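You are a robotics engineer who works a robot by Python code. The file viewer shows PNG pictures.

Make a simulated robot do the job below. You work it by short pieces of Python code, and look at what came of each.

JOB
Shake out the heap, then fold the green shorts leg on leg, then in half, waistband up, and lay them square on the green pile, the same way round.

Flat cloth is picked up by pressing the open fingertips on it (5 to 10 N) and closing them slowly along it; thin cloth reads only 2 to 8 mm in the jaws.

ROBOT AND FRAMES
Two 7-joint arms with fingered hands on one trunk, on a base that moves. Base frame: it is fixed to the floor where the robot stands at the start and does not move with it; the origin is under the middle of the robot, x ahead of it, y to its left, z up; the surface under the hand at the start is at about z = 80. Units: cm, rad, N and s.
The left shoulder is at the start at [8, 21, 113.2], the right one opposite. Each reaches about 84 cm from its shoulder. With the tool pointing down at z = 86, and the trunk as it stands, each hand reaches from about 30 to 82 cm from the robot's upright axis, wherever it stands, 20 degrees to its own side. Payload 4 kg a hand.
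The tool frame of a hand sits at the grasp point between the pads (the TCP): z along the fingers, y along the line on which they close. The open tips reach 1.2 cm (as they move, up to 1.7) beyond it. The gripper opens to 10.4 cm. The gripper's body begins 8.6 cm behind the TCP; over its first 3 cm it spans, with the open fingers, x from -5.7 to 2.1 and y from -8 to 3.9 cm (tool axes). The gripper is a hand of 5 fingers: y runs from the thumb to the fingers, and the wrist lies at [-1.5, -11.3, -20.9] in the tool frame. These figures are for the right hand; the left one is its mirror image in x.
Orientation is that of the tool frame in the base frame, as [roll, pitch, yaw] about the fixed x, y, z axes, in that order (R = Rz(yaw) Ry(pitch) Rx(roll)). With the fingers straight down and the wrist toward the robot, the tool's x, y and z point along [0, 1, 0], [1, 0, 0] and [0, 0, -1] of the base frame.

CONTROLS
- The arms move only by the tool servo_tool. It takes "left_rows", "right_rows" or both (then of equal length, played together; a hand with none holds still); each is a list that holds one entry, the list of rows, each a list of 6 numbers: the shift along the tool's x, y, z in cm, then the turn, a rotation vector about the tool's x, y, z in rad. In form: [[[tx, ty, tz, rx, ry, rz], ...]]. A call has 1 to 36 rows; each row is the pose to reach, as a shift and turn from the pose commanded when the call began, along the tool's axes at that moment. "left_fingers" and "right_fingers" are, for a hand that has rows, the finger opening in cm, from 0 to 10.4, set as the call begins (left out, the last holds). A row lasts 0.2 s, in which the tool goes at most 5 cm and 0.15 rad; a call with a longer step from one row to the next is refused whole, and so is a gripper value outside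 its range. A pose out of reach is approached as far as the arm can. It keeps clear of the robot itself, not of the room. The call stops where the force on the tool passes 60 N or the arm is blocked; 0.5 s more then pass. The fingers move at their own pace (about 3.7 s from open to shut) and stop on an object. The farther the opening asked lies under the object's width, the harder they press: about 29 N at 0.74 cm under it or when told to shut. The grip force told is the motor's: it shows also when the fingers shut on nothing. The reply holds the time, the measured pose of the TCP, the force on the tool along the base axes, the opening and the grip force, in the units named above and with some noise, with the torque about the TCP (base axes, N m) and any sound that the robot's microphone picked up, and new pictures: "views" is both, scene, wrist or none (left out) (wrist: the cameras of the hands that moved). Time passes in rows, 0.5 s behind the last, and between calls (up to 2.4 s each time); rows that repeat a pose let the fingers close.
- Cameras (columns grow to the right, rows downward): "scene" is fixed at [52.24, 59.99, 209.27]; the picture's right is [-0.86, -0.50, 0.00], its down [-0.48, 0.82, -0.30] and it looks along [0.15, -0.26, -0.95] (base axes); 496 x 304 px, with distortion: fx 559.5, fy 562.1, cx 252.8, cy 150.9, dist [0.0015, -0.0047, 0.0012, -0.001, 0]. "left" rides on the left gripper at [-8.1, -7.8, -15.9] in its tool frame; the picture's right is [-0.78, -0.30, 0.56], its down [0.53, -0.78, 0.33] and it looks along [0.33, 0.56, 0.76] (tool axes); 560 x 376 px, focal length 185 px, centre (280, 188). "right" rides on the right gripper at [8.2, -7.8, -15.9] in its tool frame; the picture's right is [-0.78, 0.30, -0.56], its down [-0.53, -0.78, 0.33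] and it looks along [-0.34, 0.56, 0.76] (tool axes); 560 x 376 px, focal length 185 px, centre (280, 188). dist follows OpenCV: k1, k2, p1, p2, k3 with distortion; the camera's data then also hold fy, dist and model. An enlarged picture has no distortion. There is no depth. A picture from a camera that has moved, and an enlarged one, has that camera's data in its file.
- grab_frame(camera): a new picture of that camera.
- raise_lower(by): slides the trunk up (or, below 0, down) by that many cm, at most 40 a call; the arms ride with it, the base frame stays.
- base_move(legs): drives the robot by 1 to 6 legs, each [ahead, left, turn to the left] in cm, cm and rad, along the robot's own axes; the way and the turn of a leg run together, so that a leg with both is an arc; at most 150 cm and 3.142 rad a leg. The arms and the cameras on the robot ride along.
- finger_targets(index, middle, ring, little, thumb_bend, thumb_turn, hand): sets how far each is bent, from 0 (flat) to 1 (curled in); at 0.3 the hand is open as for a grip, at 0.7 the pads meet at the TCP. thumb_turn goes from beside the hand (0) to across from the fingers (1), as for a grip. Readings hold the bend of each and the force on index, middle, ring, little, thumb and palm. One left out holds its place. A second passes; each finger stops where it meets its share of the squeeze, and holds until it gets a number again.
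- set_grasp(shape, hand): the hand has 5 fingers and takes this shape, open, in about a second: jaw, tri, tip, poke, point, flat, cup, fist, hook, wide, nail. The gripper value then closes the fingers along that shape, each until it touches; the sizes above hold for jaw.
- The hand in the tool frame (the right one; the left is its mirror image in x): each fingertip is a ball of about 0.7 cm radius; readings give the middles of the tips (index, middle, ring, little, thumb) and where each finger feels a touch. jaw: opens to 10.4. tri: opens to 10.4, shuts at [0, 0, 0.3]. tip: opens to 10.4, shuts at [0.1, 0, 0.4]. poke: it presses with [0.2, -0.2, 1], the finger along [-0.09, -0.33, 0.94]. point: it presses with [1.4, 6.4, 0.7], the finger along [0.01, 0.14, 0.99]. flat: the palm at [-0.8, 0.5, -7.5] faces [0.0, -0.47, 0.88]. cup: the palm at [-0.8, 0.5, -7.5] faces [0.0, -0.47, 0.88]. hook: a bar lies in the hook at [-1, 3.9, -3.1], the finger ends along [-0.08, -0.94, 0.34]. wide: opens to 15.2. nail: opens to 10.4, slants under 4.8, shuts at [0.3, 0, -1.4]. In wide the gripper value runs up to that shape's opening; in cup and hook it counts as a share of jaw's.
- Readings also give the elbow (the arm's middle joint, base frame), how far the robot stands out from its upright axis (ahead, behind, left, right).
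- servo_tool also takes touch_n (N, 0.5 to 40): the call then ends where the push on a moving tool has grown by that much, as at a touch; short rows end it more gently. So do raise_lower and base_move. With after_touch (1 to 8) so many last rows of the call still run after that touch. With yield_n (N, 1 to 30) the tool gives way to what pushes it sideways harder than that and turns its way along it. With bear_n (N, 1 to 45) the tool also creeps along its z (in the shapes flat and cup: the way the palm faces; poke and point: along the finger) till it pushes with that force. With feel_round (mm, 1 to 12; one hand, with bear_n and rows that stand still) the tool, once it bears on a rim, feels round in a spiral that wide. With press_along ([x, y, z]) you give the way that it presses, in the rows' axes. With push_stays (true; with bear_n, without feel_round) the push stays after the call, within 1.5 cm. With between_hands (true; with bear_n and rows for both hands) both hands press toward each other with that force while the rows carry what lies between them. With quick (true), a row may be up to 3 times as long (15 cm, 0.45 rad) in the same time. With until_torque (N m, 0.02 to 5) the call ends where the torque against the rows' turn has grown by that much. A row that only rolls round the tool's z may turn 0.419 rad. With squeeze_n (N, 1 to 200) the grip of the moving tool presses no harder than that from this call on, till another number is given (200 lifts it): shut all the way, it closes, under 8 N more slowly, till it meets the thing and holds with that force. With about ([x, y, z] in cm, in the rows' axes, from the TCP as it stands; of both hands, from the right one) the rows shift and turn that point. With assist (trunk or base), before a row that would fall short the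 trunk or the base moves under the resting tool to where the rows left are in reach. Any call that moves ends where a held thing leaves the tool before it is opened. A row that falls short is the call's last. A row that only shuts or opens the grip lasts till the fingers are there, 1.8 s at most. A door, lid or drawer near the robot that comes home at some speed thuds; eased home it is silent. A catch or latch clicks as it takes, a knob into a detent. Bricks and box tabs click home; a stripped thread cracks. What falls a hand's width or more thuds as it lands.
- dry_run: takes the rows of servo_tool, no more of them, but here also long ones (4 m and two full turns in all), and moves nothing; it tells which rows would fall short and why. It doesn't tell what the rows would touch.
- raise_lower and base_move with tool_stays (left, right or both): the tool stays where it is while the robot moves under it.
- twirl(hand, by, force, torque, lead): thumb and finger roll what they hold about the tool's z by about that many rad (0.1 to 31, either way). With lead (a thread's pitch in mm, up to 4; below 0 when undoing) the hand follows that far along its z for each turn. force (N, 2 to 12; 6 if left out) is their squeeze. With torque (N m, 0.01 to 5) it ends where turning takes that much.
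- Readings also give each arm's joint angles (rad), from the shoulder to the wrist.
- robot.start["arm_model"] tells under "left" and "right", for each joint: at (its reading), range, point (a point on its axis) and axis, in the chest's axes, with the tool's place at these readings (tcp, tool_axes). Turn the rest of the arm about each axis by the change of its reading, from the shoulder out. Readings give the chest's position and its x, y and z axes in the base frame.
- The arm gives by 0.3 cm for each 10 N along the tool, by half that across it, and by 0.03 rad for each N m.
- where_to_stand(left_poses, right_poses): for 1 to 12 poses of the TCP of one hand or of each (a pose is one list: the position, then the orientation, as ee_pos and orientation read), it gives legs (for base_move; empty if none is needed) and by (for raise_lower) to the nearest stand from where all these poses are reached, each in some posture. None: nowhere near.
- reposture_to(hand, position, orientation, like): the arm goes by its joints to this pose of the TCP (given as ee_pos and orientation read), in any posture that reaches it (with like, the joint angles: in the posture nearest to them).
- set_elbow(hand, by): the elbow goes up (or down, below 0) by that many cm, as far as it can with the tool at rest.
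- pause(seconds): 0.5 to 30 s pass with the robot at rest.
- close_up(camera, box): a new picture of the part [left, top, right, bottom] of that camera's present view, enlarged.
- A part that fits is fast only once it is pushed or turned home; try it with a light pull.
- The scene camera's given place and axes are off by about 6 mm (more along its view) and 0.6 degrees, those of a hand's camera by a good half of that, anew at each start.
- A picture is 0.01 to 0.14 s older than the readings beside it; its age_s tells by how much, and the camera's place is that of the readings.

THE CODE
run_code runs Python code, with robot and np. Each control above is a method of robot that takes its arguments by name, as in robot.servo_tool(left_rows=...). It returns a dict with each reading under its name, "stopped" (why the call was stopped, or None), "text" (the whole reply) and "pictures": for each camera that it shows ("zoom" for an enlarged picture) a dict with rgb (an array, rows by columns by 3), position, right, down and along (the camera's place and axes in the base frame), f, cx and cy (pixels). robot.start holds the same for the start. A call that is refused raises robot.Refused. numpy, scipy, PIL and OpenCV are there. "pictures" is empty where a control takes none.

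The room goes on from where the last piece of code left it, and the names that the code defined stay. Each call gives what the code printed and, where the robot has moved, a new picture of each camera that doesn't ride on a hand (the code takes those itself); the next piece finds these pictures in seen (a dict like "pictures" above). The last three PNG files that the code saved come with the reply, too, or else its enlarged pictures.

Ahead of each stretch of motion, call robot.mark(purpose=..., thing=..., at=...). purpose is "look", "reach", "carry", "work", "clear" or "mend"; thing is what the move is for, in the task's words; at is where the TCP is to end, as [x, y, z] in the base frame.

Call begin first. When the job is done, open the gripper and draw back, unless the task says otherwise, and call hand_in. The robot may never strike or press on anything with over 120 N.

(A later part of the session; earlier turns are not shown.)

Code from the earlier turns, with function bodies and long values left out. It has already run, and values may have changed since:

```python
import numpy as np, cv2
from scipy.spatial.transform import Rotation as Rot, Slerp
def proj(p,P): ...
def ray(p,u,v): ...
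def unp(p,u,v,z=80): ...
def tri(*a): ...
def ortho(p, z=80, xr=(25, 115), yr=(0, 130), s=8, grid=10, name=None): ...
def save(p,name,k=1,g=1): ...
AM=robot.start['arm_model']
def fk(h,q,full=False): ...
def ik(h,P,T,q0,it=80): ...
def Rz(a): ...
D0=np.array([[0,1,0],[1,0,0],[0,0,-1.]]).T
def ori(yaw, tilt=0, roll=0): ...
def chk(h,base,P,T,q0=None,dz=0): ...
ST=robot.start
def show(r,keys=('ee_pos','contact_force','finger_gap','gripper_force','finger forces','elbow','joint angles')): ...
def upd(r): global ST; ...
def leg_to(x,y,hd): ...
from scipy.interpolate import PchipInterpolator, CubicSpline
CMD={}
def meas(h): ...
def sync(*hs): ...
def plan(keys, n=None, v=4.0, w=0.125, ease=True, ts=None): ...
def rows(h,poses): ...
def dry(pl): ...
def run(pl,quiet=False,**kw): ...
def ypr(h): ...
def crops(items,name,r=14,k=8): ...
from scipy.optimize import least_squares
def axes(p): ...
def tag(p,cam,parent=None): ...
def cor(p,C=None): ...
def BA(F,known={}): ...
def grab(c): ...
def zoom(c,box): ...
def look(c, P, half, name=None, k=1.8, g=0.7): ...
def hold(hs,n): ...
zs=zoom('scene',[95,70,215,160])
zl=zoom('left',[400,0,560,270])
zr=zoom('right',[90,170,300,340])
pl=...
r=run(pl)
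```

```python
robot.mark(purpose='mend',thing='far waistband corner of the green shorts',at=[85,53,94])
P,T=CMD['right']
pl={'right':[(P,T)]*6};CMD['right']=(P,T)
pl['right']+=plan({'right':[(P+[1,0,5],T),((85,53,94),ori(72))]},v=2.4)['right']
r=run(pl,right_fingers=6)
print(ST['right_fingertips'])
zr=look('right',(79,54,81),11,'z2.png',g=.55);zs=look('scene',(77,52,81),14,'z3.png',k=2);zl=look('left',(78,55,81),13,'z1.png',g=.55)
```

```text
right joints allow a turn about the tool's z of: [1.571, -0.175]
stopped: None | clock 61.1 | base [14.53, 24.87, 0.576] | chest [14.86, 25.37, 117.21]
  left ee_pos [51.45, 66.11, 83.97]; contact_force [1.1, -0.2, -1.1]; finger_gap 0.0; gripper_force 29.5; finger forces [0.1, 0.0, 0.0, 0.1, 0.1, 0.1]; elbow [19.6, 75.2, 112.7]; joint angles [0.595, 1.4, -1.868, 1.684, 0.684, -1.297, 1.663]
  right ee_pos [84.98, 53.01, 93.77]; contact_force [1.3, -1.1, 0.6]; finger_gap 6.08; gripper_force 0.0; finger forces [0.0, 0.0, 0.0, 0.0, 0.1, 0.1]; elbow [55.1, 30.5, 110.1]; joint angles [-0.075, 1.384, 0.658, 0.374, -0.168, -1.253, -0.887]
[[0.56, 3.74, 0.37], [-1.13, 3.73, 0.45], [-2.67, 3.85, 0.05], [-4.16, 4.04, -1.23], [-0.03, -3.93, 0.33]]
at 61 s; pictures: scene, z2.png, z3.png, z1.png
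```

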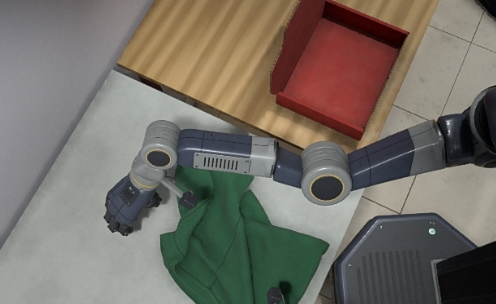

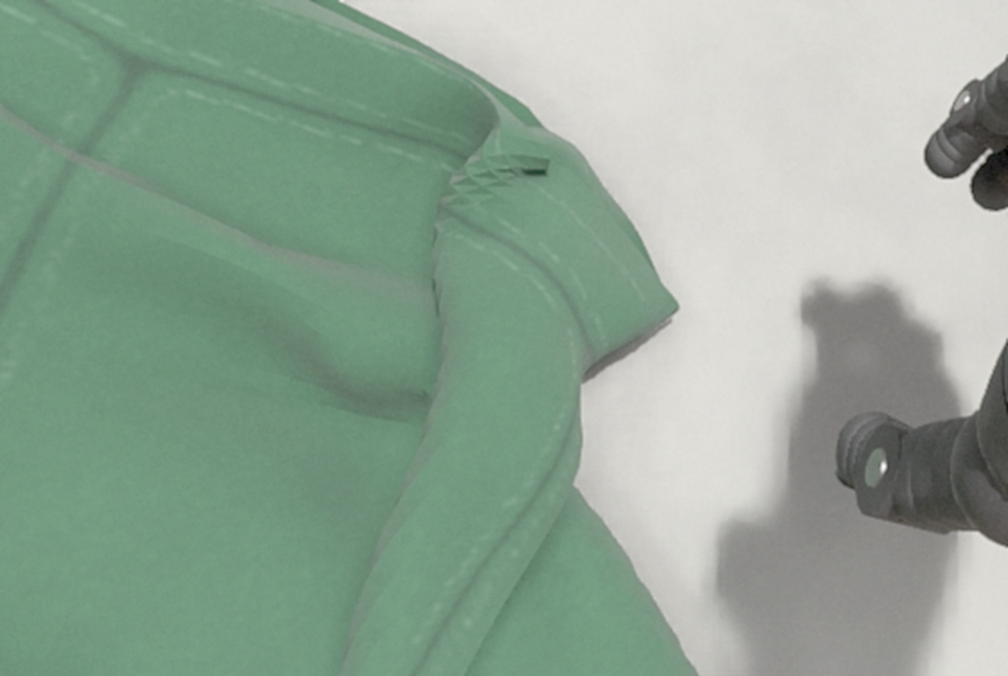

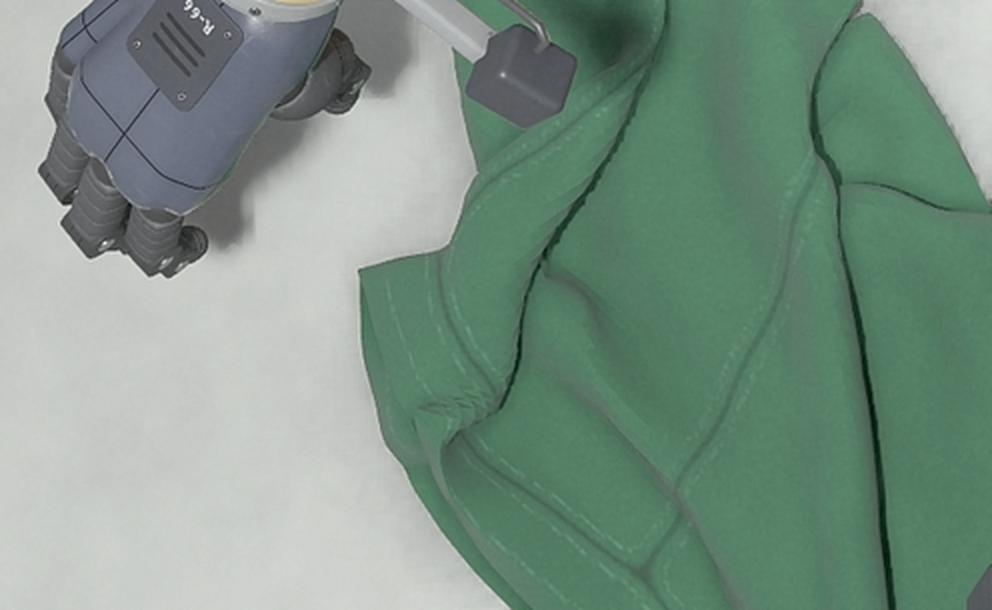

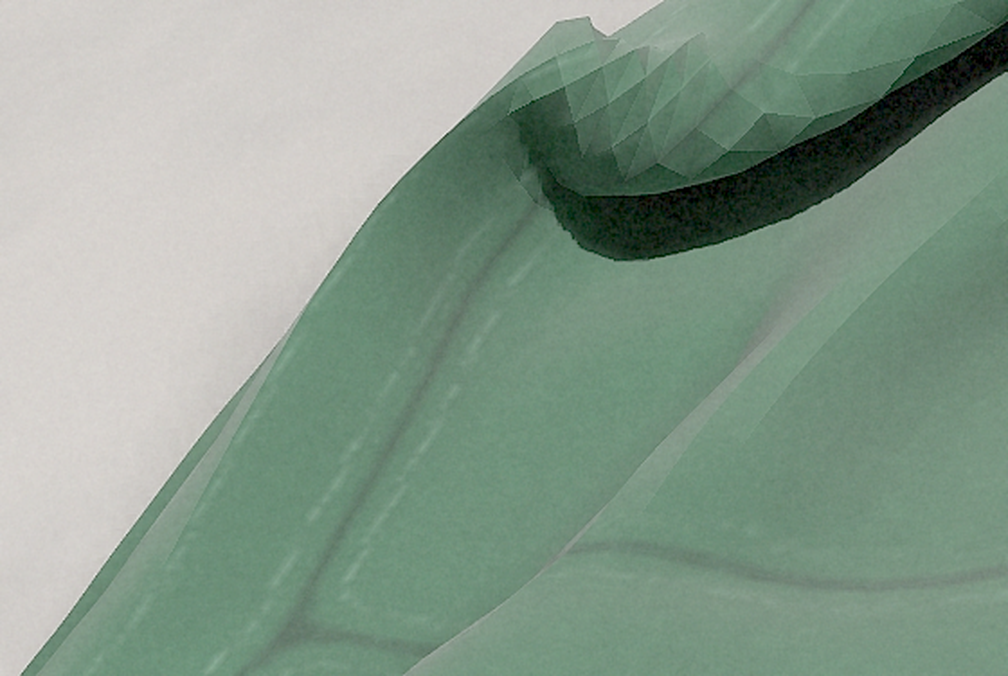

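```python
for n,a,b in [('corner',(679,307),(360,270)),('seam side',(587,368),(440,251)),('rim in',(575,145),(387,445)),('pucker',(548,165),(418,407))]:
    print(n,tri((zr,a[0]/1.8,a[1]/1.8),(zs,b[0]/2,b[1]/2)),unp(zr,a[0]/1.8,a[1]/1.8,80.5))
ortho(zs,z=80.8,xr=(66,92),yr=(40,66),s=30,grid=2,name='o1.png')
```

```text
corner (array([82.24, 53.59, 81.38]), [0.05, 0.05]) [82.52 53.74 80.5 ]
seam side (array([79.85, 51.33, 80.93]), [0.03, 0.03]) [79.9  51.37 80.5 ]
rim in (array([77.86, 58.95, 80.05]), [0.05, 0.05]) [77.86 58.81 80.5 ]
pucker (array([76.98, 57.12, 82.84]), [0.0, 0.0]) [77.18 57.87 80.5 ]
at 61 s; pictures: o1.png
```

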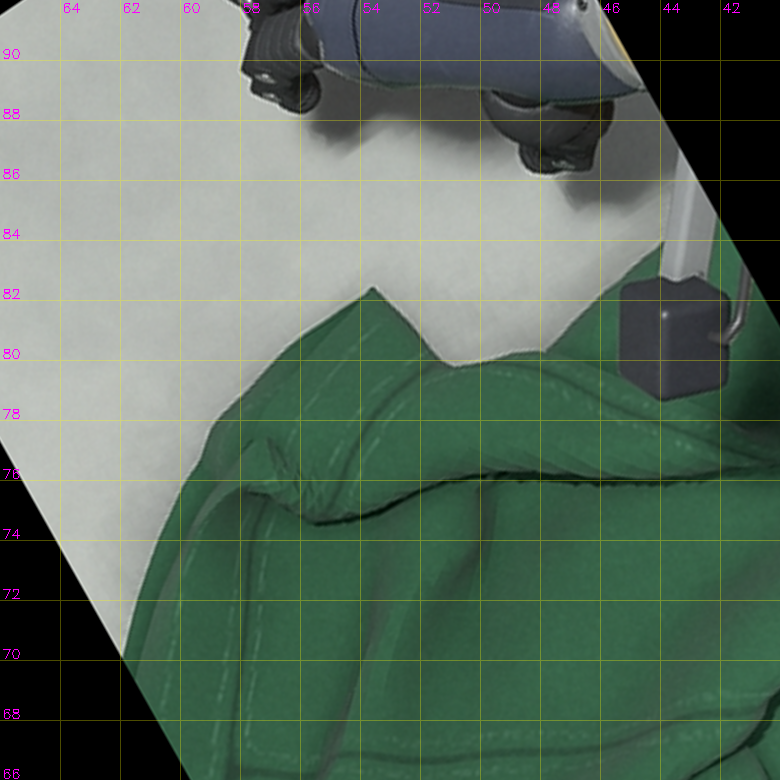

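```python
robot.mark(purpose='reach',thing='far waistband corner of the green shorts',at=[81.2,54.8,81.2])
pl=plan({'right':[((82,55,86),ori(38)),((81.2,54.7,82.2),ori(32))]},v=2.4)
r=run(pl,quiet=True,right_fingers=5.2)
def press(hs,n=5,f=7):
    pl={}
    for h in hs:
        P,T=CMD[h];pl[h]=[(P+[0,0,-.35],T)]+[(P+[0,0,-.7],T)]*(n-1)
    r=run(pl,bear_n=f,quiet=True)
    for h in hs:print(h,ST[h+'_ee_pos'],ST[h+'_contact_force'])
press(['right'])
zr=look('right',(81,54.5,81),6,'z2.png',g=.5)
```

```text
right joints allow a turn about the tool's z of: [0.873, -0.873]
right joints allow a turn about the tool's z of: [0.698, -0.873]
right [81.2, 54.76, 81.46] [-0.5, -1.0, 7.1]
at 65 s; pictures: scene, z2.png
```

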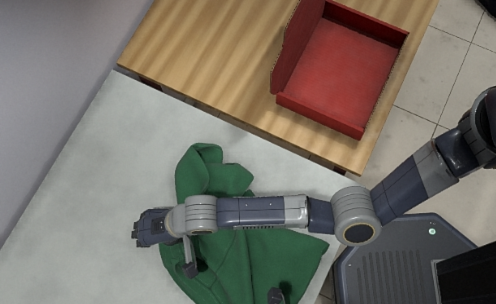

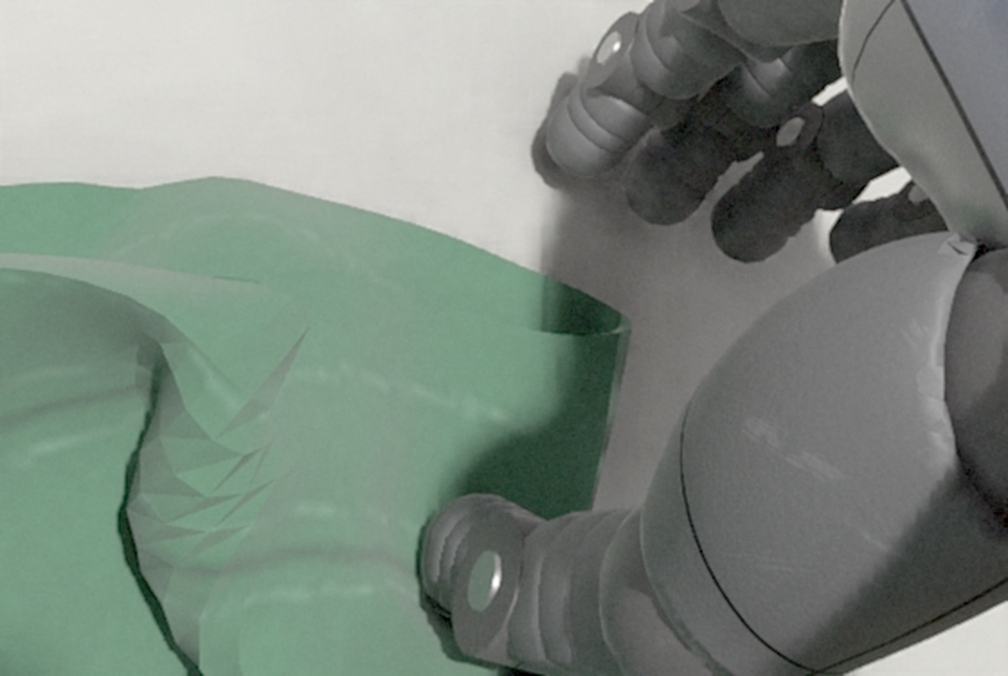

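```python
r=run(hold(['right'],8),bear_n=6,right_fingers=0,quiet=True)
print(ST['right_fingertips'],ST['right_finger_gap'])
zr=look('right',(81,54.5,81),6,'z2.png',g=.5)
robot.mark(purpose='work',thing='shake out the heap of green shorts',at=[83,40,108])
pl=plan({'left':[((52,65,90),ori(50)),((54,55,108),ori(38,12))],'right':[((81.7,53.5,88),ori(36)),((83,41,108),ori(52,12))]},v=2.8)
r=run(pl)
save(grab('left'),'l.png',2,.6);save(grab('right'),'r.png',2,.6)
```

```text
right joints allow a turn about the tool's z of: [0.698, -0.873]
[[0.57, 0.08, 0.33], [-0.98, -0.03, 0.38], [-2.72, 0.0, 0.03], [-4.23, 0.21, -1.23], [0.03, -1.37, 0.28]] 0.0
left joints allow a turn about the tool's z of: [3.316, -0.873]
right joints allow a turn about the tool's z of: [2.443, -1.396]
stopped: None | clock 71.7 | base [14.53, 24.87, 0.576] | chest [14.87, 25.36, 117.24]
  left ee_pos [54.07, 55.12, 107.89]; contact_force [2.0, 0.9, -2.3]; finger_gap 0.0; gripper_force 28.8; finger forces [0.0, 0.1, 0.0, 0.0, 0.0, 0.1]; elbow [24.6, 72.0, 125.3]; joint angles [0.391, 1.854, -1.422, 1.878, 1.031, -1.63, 1.56]
  right ee_pos [83.07, 40.88, 107.52]; contact_force [1.1, -0.7, -1.2]; finger_gap 0.0; gripper_force 29.1; finger forces [0.1, 0.1, 0.0, 0.0, 0.0, 0.0]; elbow [52.1, 32.0, 106.3]; joint angles [-0.18, 1.248, 0.682, 1.293, -0.155, -1.679, -0.749]
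at 73 s; pictures: scene, z2.png, l.png, r.png
```

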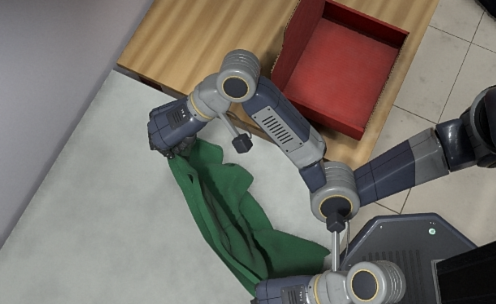

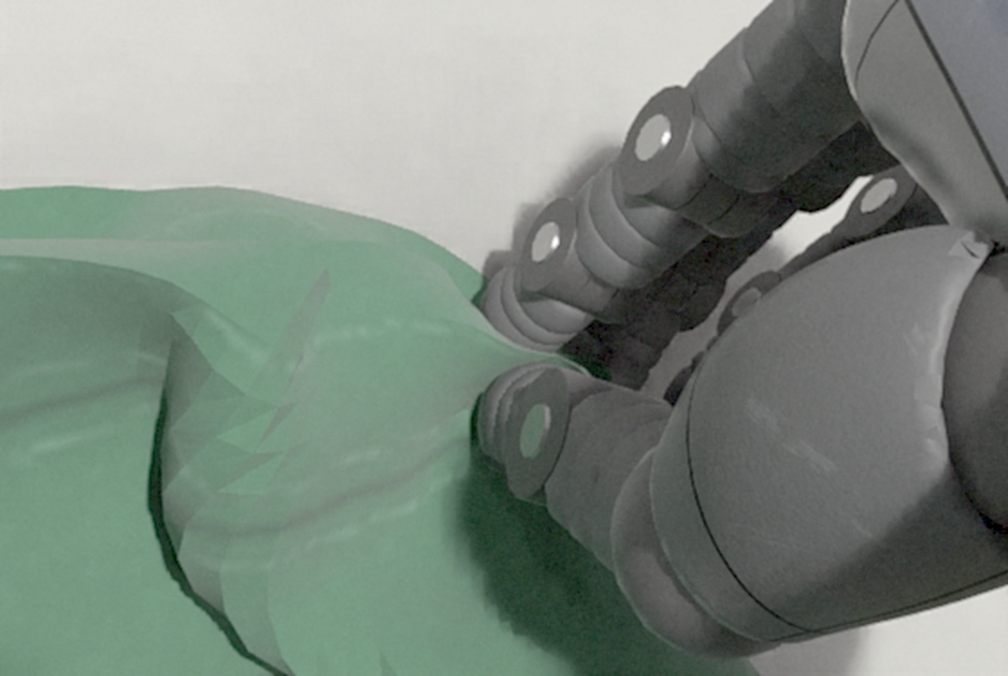

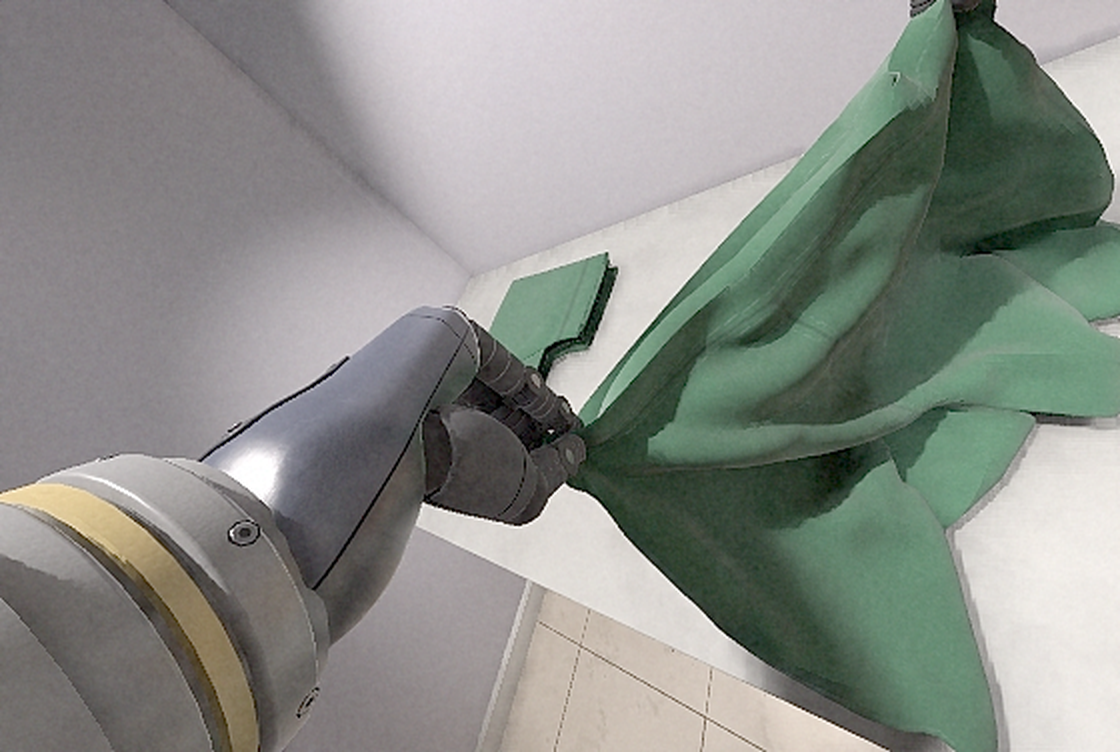

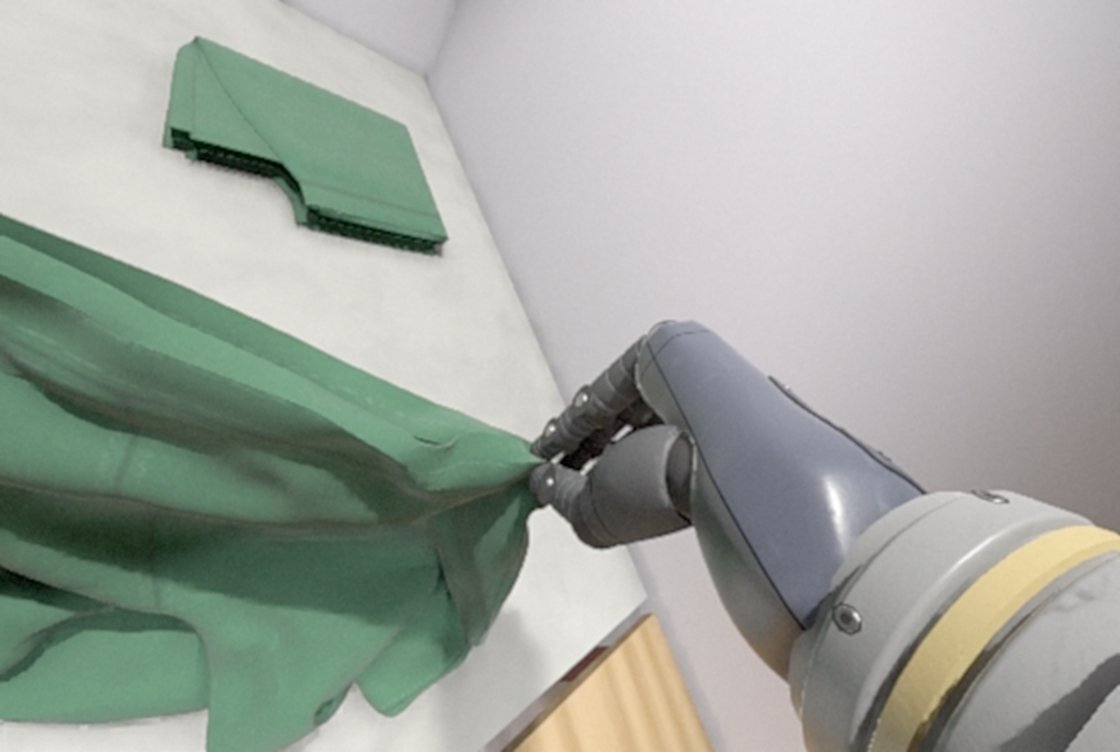

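```python
r=upd(robot.raise_lower(by=30));sync()
def span(): return np.linalg.norm(meas('left')[0]-meas('right')[0])
Pl,Tl=CMD['left'];Pr,Tr=CMD['right'];u=(Pr-Pl);u[2]=0;u/=np.linalg.norm(u)
pl={'left':[(Pl-u*.3*i,Tl) for i in range(1,10)],'right':[(Pr+u*.3*i,Tr) for i in range(1,10)]}
r=run(pl,touch_n=7);print(span())
save(grab('left'),'l.png',2,.5);save(grab('right'),'r.png',2,.5);look('scene',(78,43,135),10,'z3.png',k=2,g=.6)
```

```text
left joints allow a turn about the tool's z of: [3.316, -0.873]
right joints allow a turn about the tool's z of: [2.269, -1.222]
stopped in row 7 (right hand): the force on the tool changed by as much as was asked; the commanded pose now lies on the row's line, as far along as the tool got
stopped: stopped in row 7 (right hand): the force on the tool changed by as much as was asked; the commanded pose now lies on the row's line, as far along as the tool got | clock 79.3 | base [14.53, 24.87, 0.576] | chest [14.96, 25.4, 146.4]
  left ee_pos [52.73, 55.74, 137.15]; contact_force [2.7, 0.2, -0.1]; finger_gap 0.0; gripper_force 29.5; finger forces [0.0, 0.0, 0.1, 0.0, 0.0, 0.0]; elbow [23.3, 72.8, 154.3]; joint angles [0.443, 1.848, -1.395, 1.934, 1.038, -1.637, 1.557]
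  right ee_pos [84.35, 40.32, 136.75]; contact_force [-0.8, 0.2, -0.2]; finger_gap 0.0; gripper_force 28.9; finger forces [0.0, 0.1, 0.1, 0.0, 0.0, 0.0]; elbow [53.0, 31.5, 136.0]; joint angles [-0.147, 1.267, 0.688, 1.246, -0.148, -1.665, -0.763]
35.18182485318236
at 83 s; pictures: scene, l.png, r.png, z3.png
```

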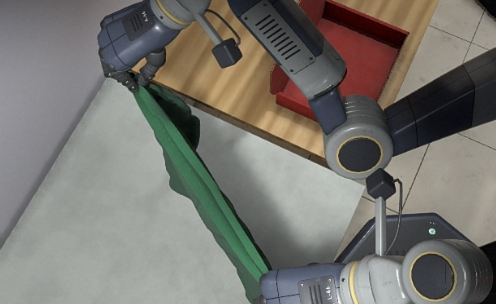

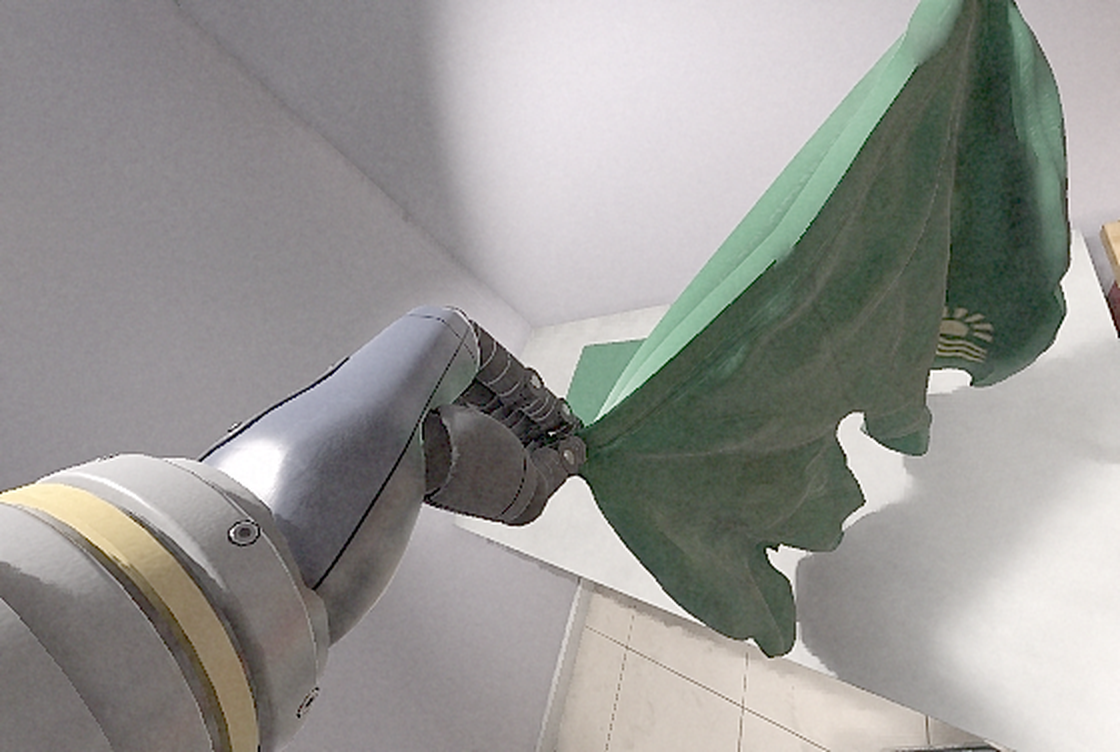

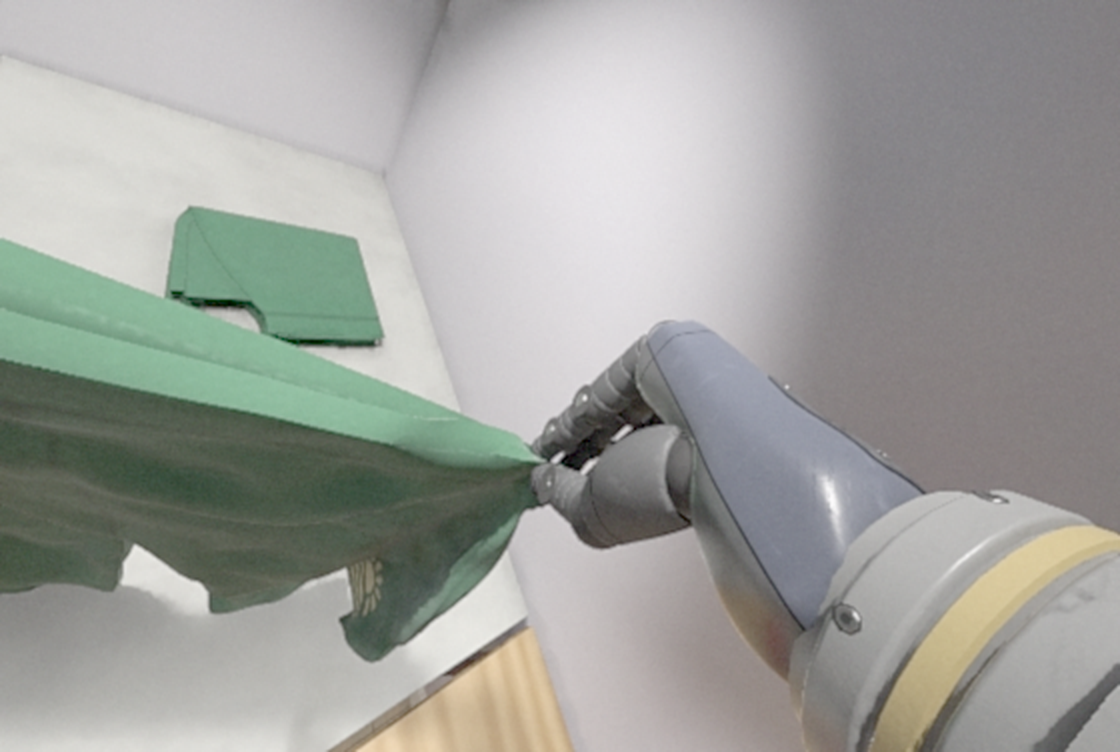

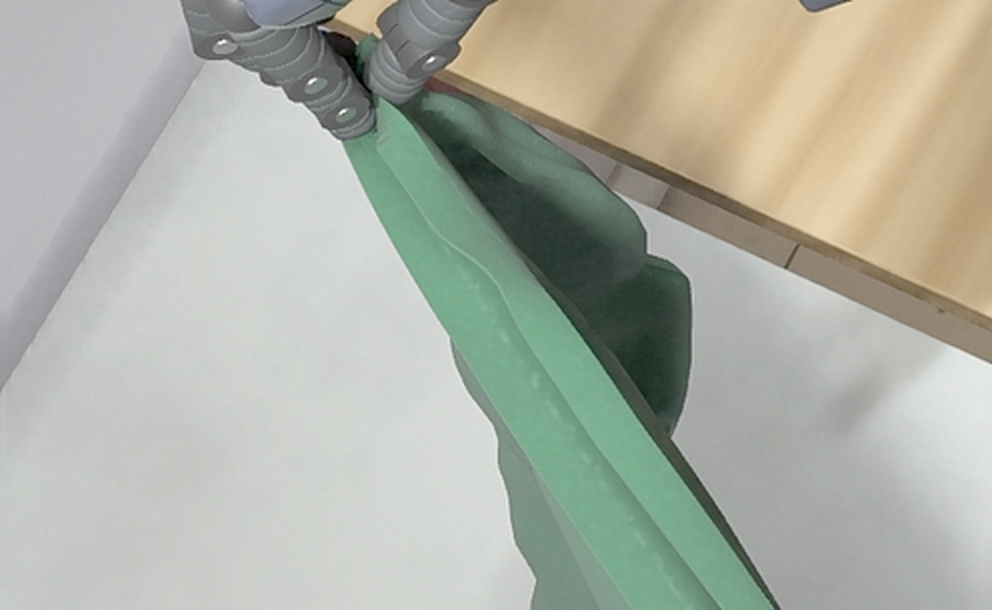

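```python
def segd(a,b,c,d):
    t=np.linspace(0,1,9)[:,None];A=a+(b-a)*t;B=c+(d-c)*t
    return np.linalg.norm(A[:,None]-B[None],axis=2).min()
def caps(h,pts,P,T):
    s=1 if h=='right' else -1;P=np.array(P,float)
    cam=P+T@np.array([8.2*s,-7.8,-15.9]);palm=P+T@np.array([-1.5*s,-2,-8])
    return [(pts[1],pts[3],5.5),(pts[3],pts[5],5),(pts[5],palm,4.5),(palm,P,3.5),(cam,cam+.01,2.5)]
def pair(base,z,L,R,q0=None):
    q0=q0 or [ST['left_joint angles'],ST['right_joint angles']]
    ql,el,pl_=chk('left',base,L[0],L[1],q0[0],z-113.2);qr,er,pr_=chk('right',base,R[0],R[1],q0[1],z-113.2)
    cl=min(segd(a,b,c,d)-r1-r2 for a,b,r1 in caps('left',pl_,*L) for c,d,r2 in caps('right',pr_,*R))
    return el,er,cl,[ql,qr],pl_,pr_
def wb(y,z,cx=76.2,half=17.3):
    c=np.array([cx-(y-74)*.0655,y,z]);u=np.array([.998,.065,0]);return c-half*u,c+half*u
for base,z,ys in [((17,10,30),140,(24,36,46)),((17,14,36),140,(24,36,46)),((15,25,33),140,(24,36,46)),((20,38,42),125,(46,60,75)),((22,44,42),125,(46,60,75)),((24,48,45),122,(46,60,75))]:
    print(base,z);q=None
    for y in ys:
        a,b=wb(y,max(83,159-y));f=(y-24)/51
        el,er,cl,q,A,B=pair(base,z,(a,ori(30+40*f,5,0)),(b,ori(55+22*f,5,0)),q)
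        print('  ',y,round(el,1),round(er,1),'clear',round(cl,1),q[0],q[1],A[3],B[3])
```

```text
(17, 10, 30) 140
   24 0.0 0.7 clear 0.1 [-0.11  1.93 -1.43  1.46  1.17 -1.73  1.5 ] [ 0.19  1.78  0.63  0.07 -0.19 -1.25 -0.68] [ 38.35  44.96 150.41] [ 61.96   6.34 144.82]
   36 0.0 3.0 clear 3.3 [ 0.2   1.72 -1.6   1.67  0.98 -1.57  1.64] [ 0.01  1.57  0.64  0.07 -0.19 -0.96 -0.7 ] [ 34.22  53.04 144.52] [ 59.96  11.15 138.47]
   46 0.0 7.5 clear 7.3 [ 0.4   1.54 -1.8   1.63  0.78 -1.38  1.7 ] [-0.12  1.4   0.66  0.07 -0.18 -0.69 -0.74] [ 29.96  56.91 139.54] [ 57.07  14.04 133.45]
(17, 14, 36) 140
   24 0.0 0.0 clear 1.1 [-0.36  1.93 -1.48  1.3   1.15 -1.72  1.48] [ 0.28  1.67  0.66  0.41 -0.19 -1.48 -0.79] [ 37.74  44.67 150.36] [ 63.54  12.79 141.4 ]
   36 0.0 0.1 clear 0.3 [-0.05  1.72 -1.63  1.55  1.   -1.58  1.66] [ 0.2   1.59  0.66  0.07 -0.18 -1.08 -0.77] [ 34.71  53.33 144.78] [ 62.55  14.99 138.95]
   46 0.0 4.0 clear 5.7 [ 0.15  1.55 -1.81  1.54  0.81 -1.41  1.74] [ 0.05  1.41  0.68  0.07 -0.16 -0.8  -0.81] [ 31.04  57.84 139.89] [ 59.75  18.4  133.74]
(15, 25, 33) 140
   24 0.0 0.0 clear -2.9 [-0.71  1.91 -1.58  0.95  1.11 -1.75  1.49] [ 0.47  1.74  0.7   0.21 -0.13 -1.47 -0.92] [ 38.55  44.94 149.94] [ 62.58  15.81 143.7 ]
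   36 0.0 0.0 clear -5.7 [-0.35  1.72 -1.66  1.35  1.03 -1.68  1.77] [ 0.28  1.54  0.7   0.21 -0.12 -1.24 -0.95] [ 38.58  55.33 144.85] [ 61.31  21.45 137.5 ]
   46 0.0 2.3 clear 1.9 [-0.12  1.56 -1.81  1.44  0.88 -1.54  1.91] [ 0.17  1.42  0.71  0.07 -0.11 -0.93 -0.98] [ 36.29  61.59 140.14] [ 59.53  24.37 133.94]
(20, 38, 42) 125
   46 0.0 0.0 clear -3.6 [-0.6   1.81 -1.6   1.29  1.11 -1.87  1.86] [ 0.29  1.38  0.72  0.91 -0.1  -1.77 -1.07] [ 40.49  64.51 132.17] [ 65.78  41.05 117.74]
   60 0.0 0.0 clear -5.2 [-0.25  1.57 -1.79  1.48  0.93 -1.69  2.05] [ 0.14  1.22  0.74  0.63 -0.06 -1.33 -1.08] [ 37.56  74.24 125.45] [ 62.14  44.09 113.38]
   75 0.0 5.4 clear 9.5 [-0.02  1.31 -2.02  1.25  0.73 -1.37  2.11] [ 0.09  1.19  0.76  0.07 -0.03 -0.68 -1.16] [ 32.76  79.12 118.16] [ 61.03  44.97 112.63]
(22, 44, 42) 125
   46 0.0 0.0 clear -6.7 [-0.78  1.81 -1.62  1.21  1.13 -1.93  1.93] [ 0.35  1.33  0.74  1.07 -0.08 -1.92 -1.15] [ 43.07  65.32 132.21] [ 68.19  45.39 116.42]
   60 0.0 0.0 clear -5.1 [-0.41  1.57 -1.79  1.48  0.99 -1.78  2.18] [ 0.12  1.11  0.78  0.92 -0.02 -1.53 -1.16] [ 41.66  76.09 125.49] [ 62.61  49.62 110.3 ]
   75 0.0 1.6 clear 8.6 [-0.12  1.31 -2.05  1.34  0.77 -1.47  2.26] [ 0.17  1.19  0.76  0.07 -0.01 -0.8  -1.22] [ 36.85  82.85 118.43] [ 64.23  49.25 112.41]
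(24, 48, 45) 122
   46 0.0 0.0 clear -7.0 [-0.95  1.89 -1.68  1.09  1.23 -1.94  1.92] [ 0.3   1.63  1.24  1.17 -0.71 -1.97 -1.52] [ 43.11  65.34 131.81] [ 70.19  54.06 123.08]
   60 0.0 0.0 clear -8.5 [-0.56  1.67 -1.8   1.47  1.13 -1.81  2.23] [ 0.01  1.36  1.37  1.16 -0.57 -1.65 -1.52] [ 43.44  76.61 125.64] [ 64.08  60.35 115.51]
   75 0.0 0.0 clear 1.7 [-0.26  1.42 -2.07  1.43  0.9  -1.54  2.35] [ 0.    1.19  1.44  0.58 -0.5  -1.11 -1.43] [ 39.67  84.7  118.51] [ 62.8   59.42 110.56]
at 83 s; pictures: none, as the robot has not moved
```

```python
import time
def e3(T):
    e=Rot.from_matrix(T@D0.T).as_euler('xyz',degrees=True);return np.round([e[2],-e[1],e[0]],0)
def armw(h,base,z,q):
    Rb=Rz(np.radians(base[2]));c=np.array([base[0],base[1],z]);p,t,pts,_=fk(h,q,True)
    return Rb@p+c,Rb@t,pts@Rb.T+c
def opt(base,z,PL,PR,TL,TR,q0,want=4):
    rg=np.r_[AM['left']['range'],AM['right']['range']].copy();rg[:,0]+=.12;rg[:,1]-=.12;rg[[3,10],0]=.45
    x0=np.clip(np.r_[q0[0],q0[1]],rg[:,0]+1e-3,rg[:,1]-1e-3)
    def f(x,full=False):
        a,A,pa=armw('left',base,z,x[:7]);b,B,pb=armw('right',base,z,x[7:])
        cl=np.array([segd(u,v,c,d)-r1-r2 for u,v,r1 in caps('left',pa,a,A)[1:] for c,d,r2 in caps('right',pb,b,B)[:3]])
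        if full:return np.linalg.norm(a-PL),np.linalg.norm(b-PR),cl.min(),e3(A),e3(B),pa[3],pb[3]
        return np.r_[3*(a-PL),3*(b-PR),4*Rot.from_matrix(A@TL.T).as_rotvec(),4*Rot.from_matrix(B@TR.T).as_rotvec(),.7*np.maximum(0,want-cl),.3*(x-x0)]
    s=least_squares(f,x0,bounds=(rg[:,0],rg[:,1]),max_nfev=25)
    return f(s.x,True),[s.x[:7],s.x[7:]]
t0=time.time()
for base,z,ys in [((15,25,33),146,(25,36,46)),((20,38,40),128,(46,60,75)),((22,42,35),128,(46,60,75))]:
    print(base,z);q=[ST['left_joint angles'],ST['right_joint angles']]
    for y in ys:
        a,b=wb(y,max(83,159-y))
        o,q=opt(base,z,a,b,ori(65,-10,-20),ori(70,0,-15),q)
        print('  ',y,*[np.round(v,1) for v in o],q[0],q[1])
print(time.time()-t0)
```

```text
(15, 25, 33) 146
   25 0.0 0.0 3.9 [ 63. -12. -21.] [ 69.   2. -18.] [ 40.   48.8 149.5] [ 62.3  10.9 138.9] [-0.57  1.69 -1.42  1.12  1.06 -1.77  2.28] [ 0.58  1.4  -0.29  0.66  0.73 -1.41 -1.03]
   36 0.0 0.0 4.9 [ 65. -10. -20.] [ 70.   0. -15.] [ 37.7  58.6 144.1] [ 61.1  16.9 136.6] [-0.23  1.5  -1.57  1.41  0.94 -1.62  2.34] [ 0.36  1.31 -0.34  0.45  0.69 -1.14 -1.  ]
   46 0.0 0.0 6.8 [ 65. -10. -20.] [ 67.  11. -26.] [ 32.8  65.4 139.7] [ 57.   20.5 130.2] [ 0.05  1.34 -1.76  1.47  0.78 -1.35  2.3 ] [ 0.19  1.08 -0.37  0.45  0.57 -0.6  -0.88]
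(20, 38, 40) 128
   46 0.0 0.0 4.0 [ 65. -10. -20.] [ 70.  -0. -15.] [ 40.5  69.9 129.8] [ 65.5  32.8 114. ] [-0.39  1.64 -1.43  1.49  1.06 -1.8   2.36] [ 0.47  1.15  0.    1.06  0.4  -1.64 -0.94]
   60 0.0 0.0 8.0 [ 65. -10. -20.] [ 70.   0. -15.] [ 32.6  80.5 122.1] [ 61.7  37.7 110.8] [ 0.06  1.36 -1.68  1.67  0.79 -1.48  2.26] [ 0.23  1.03 -0.06  0.77  0.31 -1.16 -0.83]
   75 0.0 3.8 9.8 [ 68.  -7. -18.] [ 73.  23. -33.] [ 22.4  82.2 111.8] [ 55.3  39.6 105.8] [ 0.4   0.98 -1.78  1.38  0.39 -1.11  1.96] [-0.    0.81 -0.15  0.45  0.35 -0.08 -0.82]
(22, 42, 35) 128
   46 0.0 0.0 4.0 [ 64. -10. -20.] [ 70.  -0. -15.] [ 45.5  71.1 129.8] [ 66.4  32.7 113.1] [-0.42  1.64 -1.43  1.55  1.09 -1.89  2.51] [ 0.47  1.12 -0.07  1.14  0.49 -1.67 -0.92]
   60 0.0 0.0 8.7 [ 65. -10. -20.] [ 70.   0. -15.] [ 38.2  83.3 122. ] [ 62.3  37.7 109.2] [ 0.06  1.35 -1.71  1.79  0.78 -1.6   2.44] [ 0.22  0.96 -0.15  0.9   0.38 -1.22 -0.81]
   75 0.0 1.9 9.3 [ 68. -10. -15.] [ 71.  22. -31.] [ 27.5  87.8 114.4] [ 56.4  41.4 105.6] [ 0.47  1.07 -1.93  1.53  0.49 -1.19  2.13] [-0.06  0.8  -0.17  0.45  0.28 -0.09 -0.71]
1.762298822402954
at 83 s; pictures: none, as the robot has not moved
```

```python
robot.mark(purpose='work',thing='shake out the green shorts',at=[84,40.5,138])
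sync()
Pl,Tl=CMD['left'];Pr,Tr=CMD['right'];u=(Pr-Pl);u[2]=0;u/=np.linalg.norm(u);nn=np.array([-u[1],u[0],0])
up=np.array([0,0,1.])
A=4.5*nn+5.5*up;B=-3*nn-1*up
seq=[A*.6,A,B,B,A,A,B,B,A*.5,up,up]
pl={'left':[(Pl+u*.45+d,Tl) for d in seq],'right':[(Pr-u*.45+d,Tr) for d in seq]}
dry(pl)
```

```text
11 rows: every row is in reach
left fingertips at the last pose, as now bent (base frame): [[54.1, 55.4, 137.9], [52.2, 56.3, 137.9], [51.4, 57.7, 138.1], [50.4, 58.9, 139.4], [52.9, 54.9, 138.1]]
right fingertips at the last pose, as now bent (base frame): [[83.5, 40.9, 137.5], [84.7, 39.8, 137.4], [86.0, 38.8, 137.7], [87.2, 37.8, 139.0], [83.2, 39.6, 137.4]]
at 84 s; pictures: scene
```

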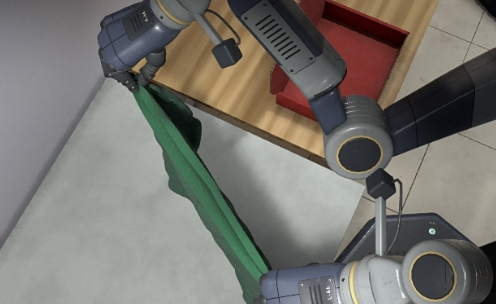

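```python
r=run(pl,quick=True);print(span())
L3=grab('left');R3=grab('right');save(L3,'l.png',2,.5);save(R3,'r.png',2,.5)
```

```text
left joints allow a turn about the tool's z of: [3.142, -0.698]
right joints allow a turn about the tool's z of: [2.269, -1.222]
stopped: None | clock 88.9 | base [14.53, 24.87, 0.576] | chest [14.95, 25.33, 146.38]
  left ee_pos [53.01, 55.3, 138.27]; contact_force [2.1, -0.2, -1.7]; finger_gap 0.0; gripper_force 29.4; finger forces [0.0, 0.0, 0.0, 0.0, 0.0, 0.1]; elbow [24.1, 72.4, 153.9]; joint angles [0.412, 1.838, -1.353, 1.909, 1.035, -1.689, 1.529]
  right ee_pos [83.81, 40.29, 137.87]; contact_force [1.4, -1.0, -0.8]; finger_gap 0.0; gripper_force 28.9; finger forces [0.0, 0.1, 0.1, 0.1, 0.1, 0.0]; elbow [53.1, 31.5, 136.3]; joint angles [-0.145, 1.279, 0.661, 1.258, -0.145, -1.693, -0.74]
34.26514409717257
at 90 s; pictures: scene, l.png, r.png
```

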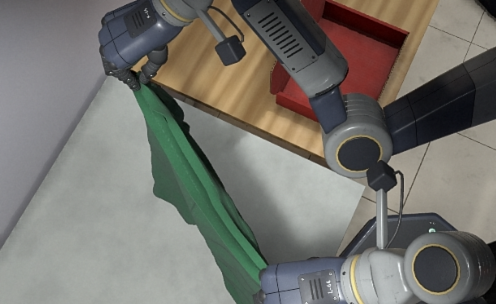

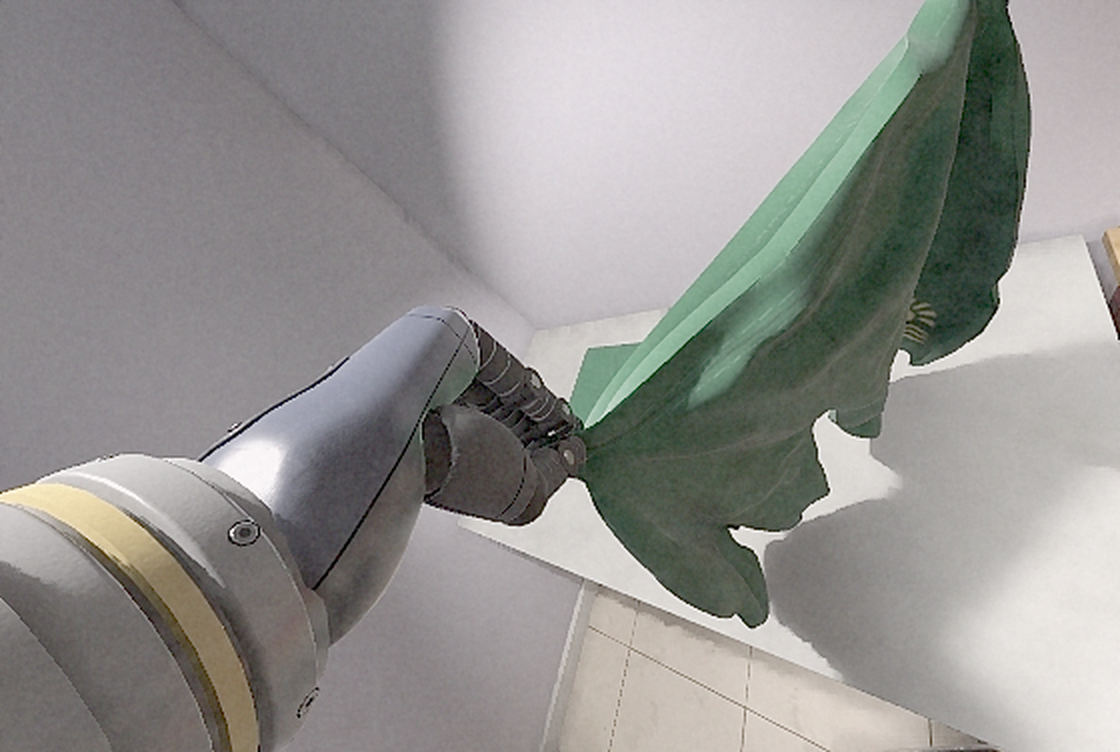

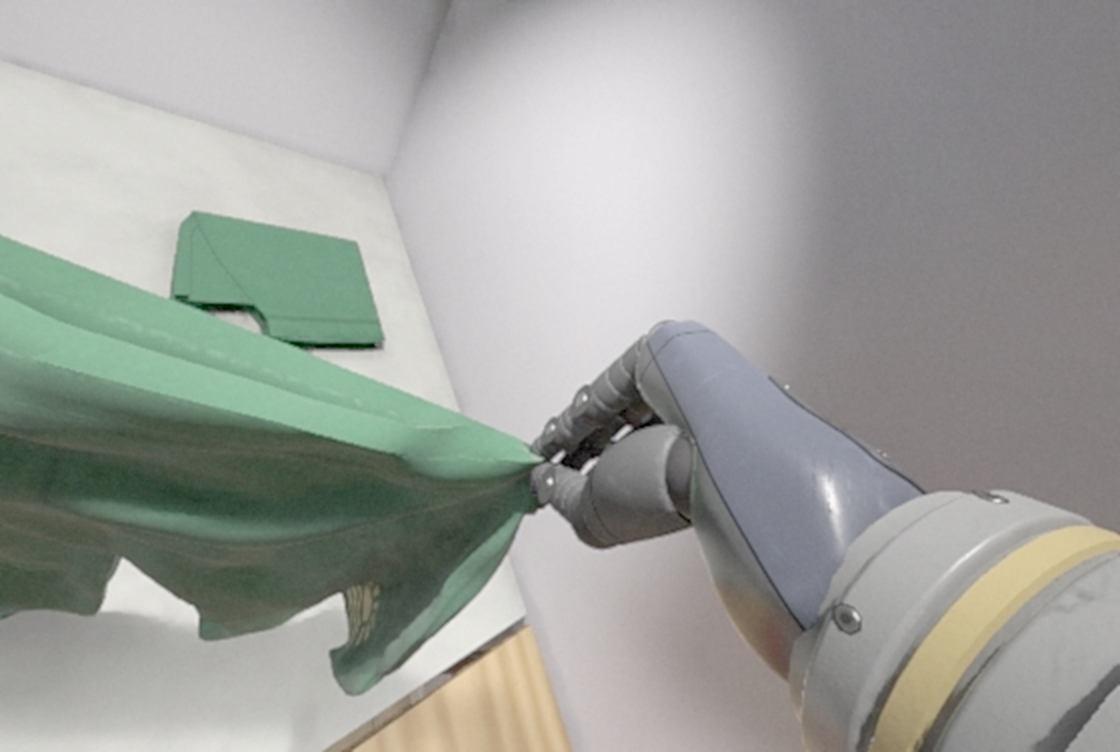

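```python
print('outer hem',tri((L3,915/2,365/2),(R3,352/2,693/2)),'inner hem',tri((L3,875/2,437/2),(R3,203/2,638/2)),'crotch',tri((L3,832/2,412/2),(R3,121/2,557/2)),'inner L',tri((L3,829/2,494/2),(R3,97/2,612/2)))
def wbp(c,ang,half=17.35):
    u=np.array([np.cos(np.radians(ang)),np.sin(np.radians(ang)),0]);c=np.array(c,float);return c-half*u,c+half*u
def two(keys,v=3.0,w=.11,ease=True):
    # keys: (centre, angle of band, half span, Tleft, Tright); the span is kept between keys
    Pl,Tl=CMD['left'];Pr,Tr=CMD['right'];d=Pr-Pl
    K=[((Pl+Pr)/2,np.degrees(np.arctan2(d[1],d[0])),np.linalg.norm(d[:2])/2,Tl,Tr)]+list(keys)
    ts=[0]
    for a,b in zip(K[:-1],K[1:]):
        pa=wbp(*a[:3]);pb=wbp(*b[:3])
        ts.append(ts[-1]+max(np.linalg.norm(pa[0]-pb[0])/v,np.linalg.norm(pa[1]-pb[1])/v,Rot.from_matrix(a[3].T@b[3]).magnitude()/w,Rot.from_matrix(a[4].T@b[4]).magnitude()/w))
    N=int(np.ceil(ts[-1]));u=np.arange(1,N+1)/N
    if ease:u=.7*u+.3*(.5-.5*np.cos(np.pi*u))
    t=np.clip(u*ts[-1],0,ts[-1])
    X=PchipInterpolator(ts,np.array([np.r_[k[0],k[1],k[2]] for k in K]))(t)
    TL=Slerp(ts,Rot.from_matrix([k[3] for k in K]))(t).as_matrix();TR=Slerp(ts,Rot.from_matrix([k[4] for k in K]))(t).as_matrix()
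    ab=[wbp(x[:3],x[3],x[4]) for x in X]
    return {'left':[(p[0],T) for p,T in zip(ab,TL)],'right':[(p[1],T) for p,T in zip(ab,TR)]}
pl=two([((75,33,138),-8,17.2,ori(48,-4,-14),ori(58,6,-8)),((79.2,25.5,135),3.75,17.3,ori(55,-10,-20),ori(64,4,-16)),((78.8,31,127),3.75,17.35,ori(60,-10,-20),ori(66,4,-18)),((78,44,114.5),3.75,17.35,ori(65,-10,-20),ori(67,10,-25))],v=2.8)
dry(pl)
```

```text
outer hem (array([ 76.43,  36.67, 110.78]), [6.12, 6.12]) inner hem (array([ 70.11,  42.25, 100.56]), [3.19, 3.19]) crotch (array([ 66.7 ,  46.37, 113.32]), [1.33, 1.33]) inner L (array([63.48, 46.97, 96.51]), [2.7, 2.7])
22 rows: left hand would fall short: row 9, 10, 11, 12, 13 (row 9: the arm would meet the other arm; short by 0.6 cm and 0.0 rad; the last pose is in reach with the trunk moved by -10.0 cm; with assist the robot looks for a place from which the rows are in reach)
left fingertips at the last pose, as now bent (base frame): [[61.7, 43.2, 114.1], [59.7, 43.1, 113.9], [58.3, 44.0, 113.5], [56.7, 45.0, 114.1], [60.8, 42.4, 114.7]]
right fingertips at the last pose, as now bent (base frame): [[95.1, 45.4, 114.1], [96.4, 44.5, 114.7], [97.6, 43.9, 115.8], [98.3, 43.5, 117.5], [95.0, 44.0, 114.3]]
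at 94 s; pictures: scene
```

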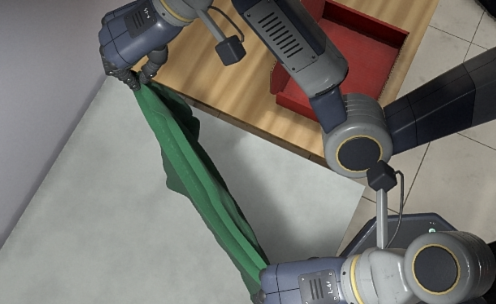

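```python
L3=grab('left');R3=grab('right');save(L3,'l.png',2,.5);save(R3,'r.png',2,.5)
for Tl,y0 in [((55,-20,-20),25.5),((45,-15,-28),25.5),((60,-22,-10),25.5),((35,-12,-25),26.5)]:
    pl=two([((75,33,138),-8,17.2,ori(Tl[0]-8,Tl[1]*.7,Tl[2]*.7),ori(58,6,-8)),((79.2,y0,135),3.75,17.3,ori(*Tl),ori(62,4,-16)),((78.8,31,127),3.75,17.35,ori(Tl[0]+3,Tl[1],Tl[2]),ori(66,4,-18)),((78,44,114.5),3.75,17.35,ori(65,-15,-20),ori(67,10,-25))],v=2.8)
    r=robot.dry_run(**{h+'_rows':rows(h,p) for h,p in pl.items()});print(Tl,r['text'].split('\n')[0])
```

```text
(55, -20, -20) left hand would fall short: row 9, 10, 11, 12, 13 (row 9: the arm would meet the other arm; short by 0.5 cm and 0.0 rad; the last pose is in reach with the trunk moved by -5.0 cm; with assist the robot looks for a place from which the rows are in reach)
(45, -15, -28) left hand would fall short: row 10, 11, 12 (row 10: the arm would meet the other arm; short by 4.2 cm and 0.07 rad; the last pose is in reach with the trunk moved by -5.0 cm; with assist the robot looks for a place from which the rows are in reach)
(60, -22, -10) left hand would fall short: row 9, 10, 11, 12, 13 (row 9: the arm would meet the other arm; short by 0.6 cm and 0.017 rad; the last pose is in reach with the trunk moved by -5.0 cm; with assist the robot looks for a place from which the rows are in reach)
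(35, -12, -25) left hand would fall short: row 10, 11, 12 (row 10: the arm would meet the other arm; short by 3.6 cm and 0.052 rad; the last pose is in reach with the trunk moved by -5.0 cm; with assist the robot looks for a place from which the rows are in reach)
at 100 s; pictures: scene, l.png, r.png
```

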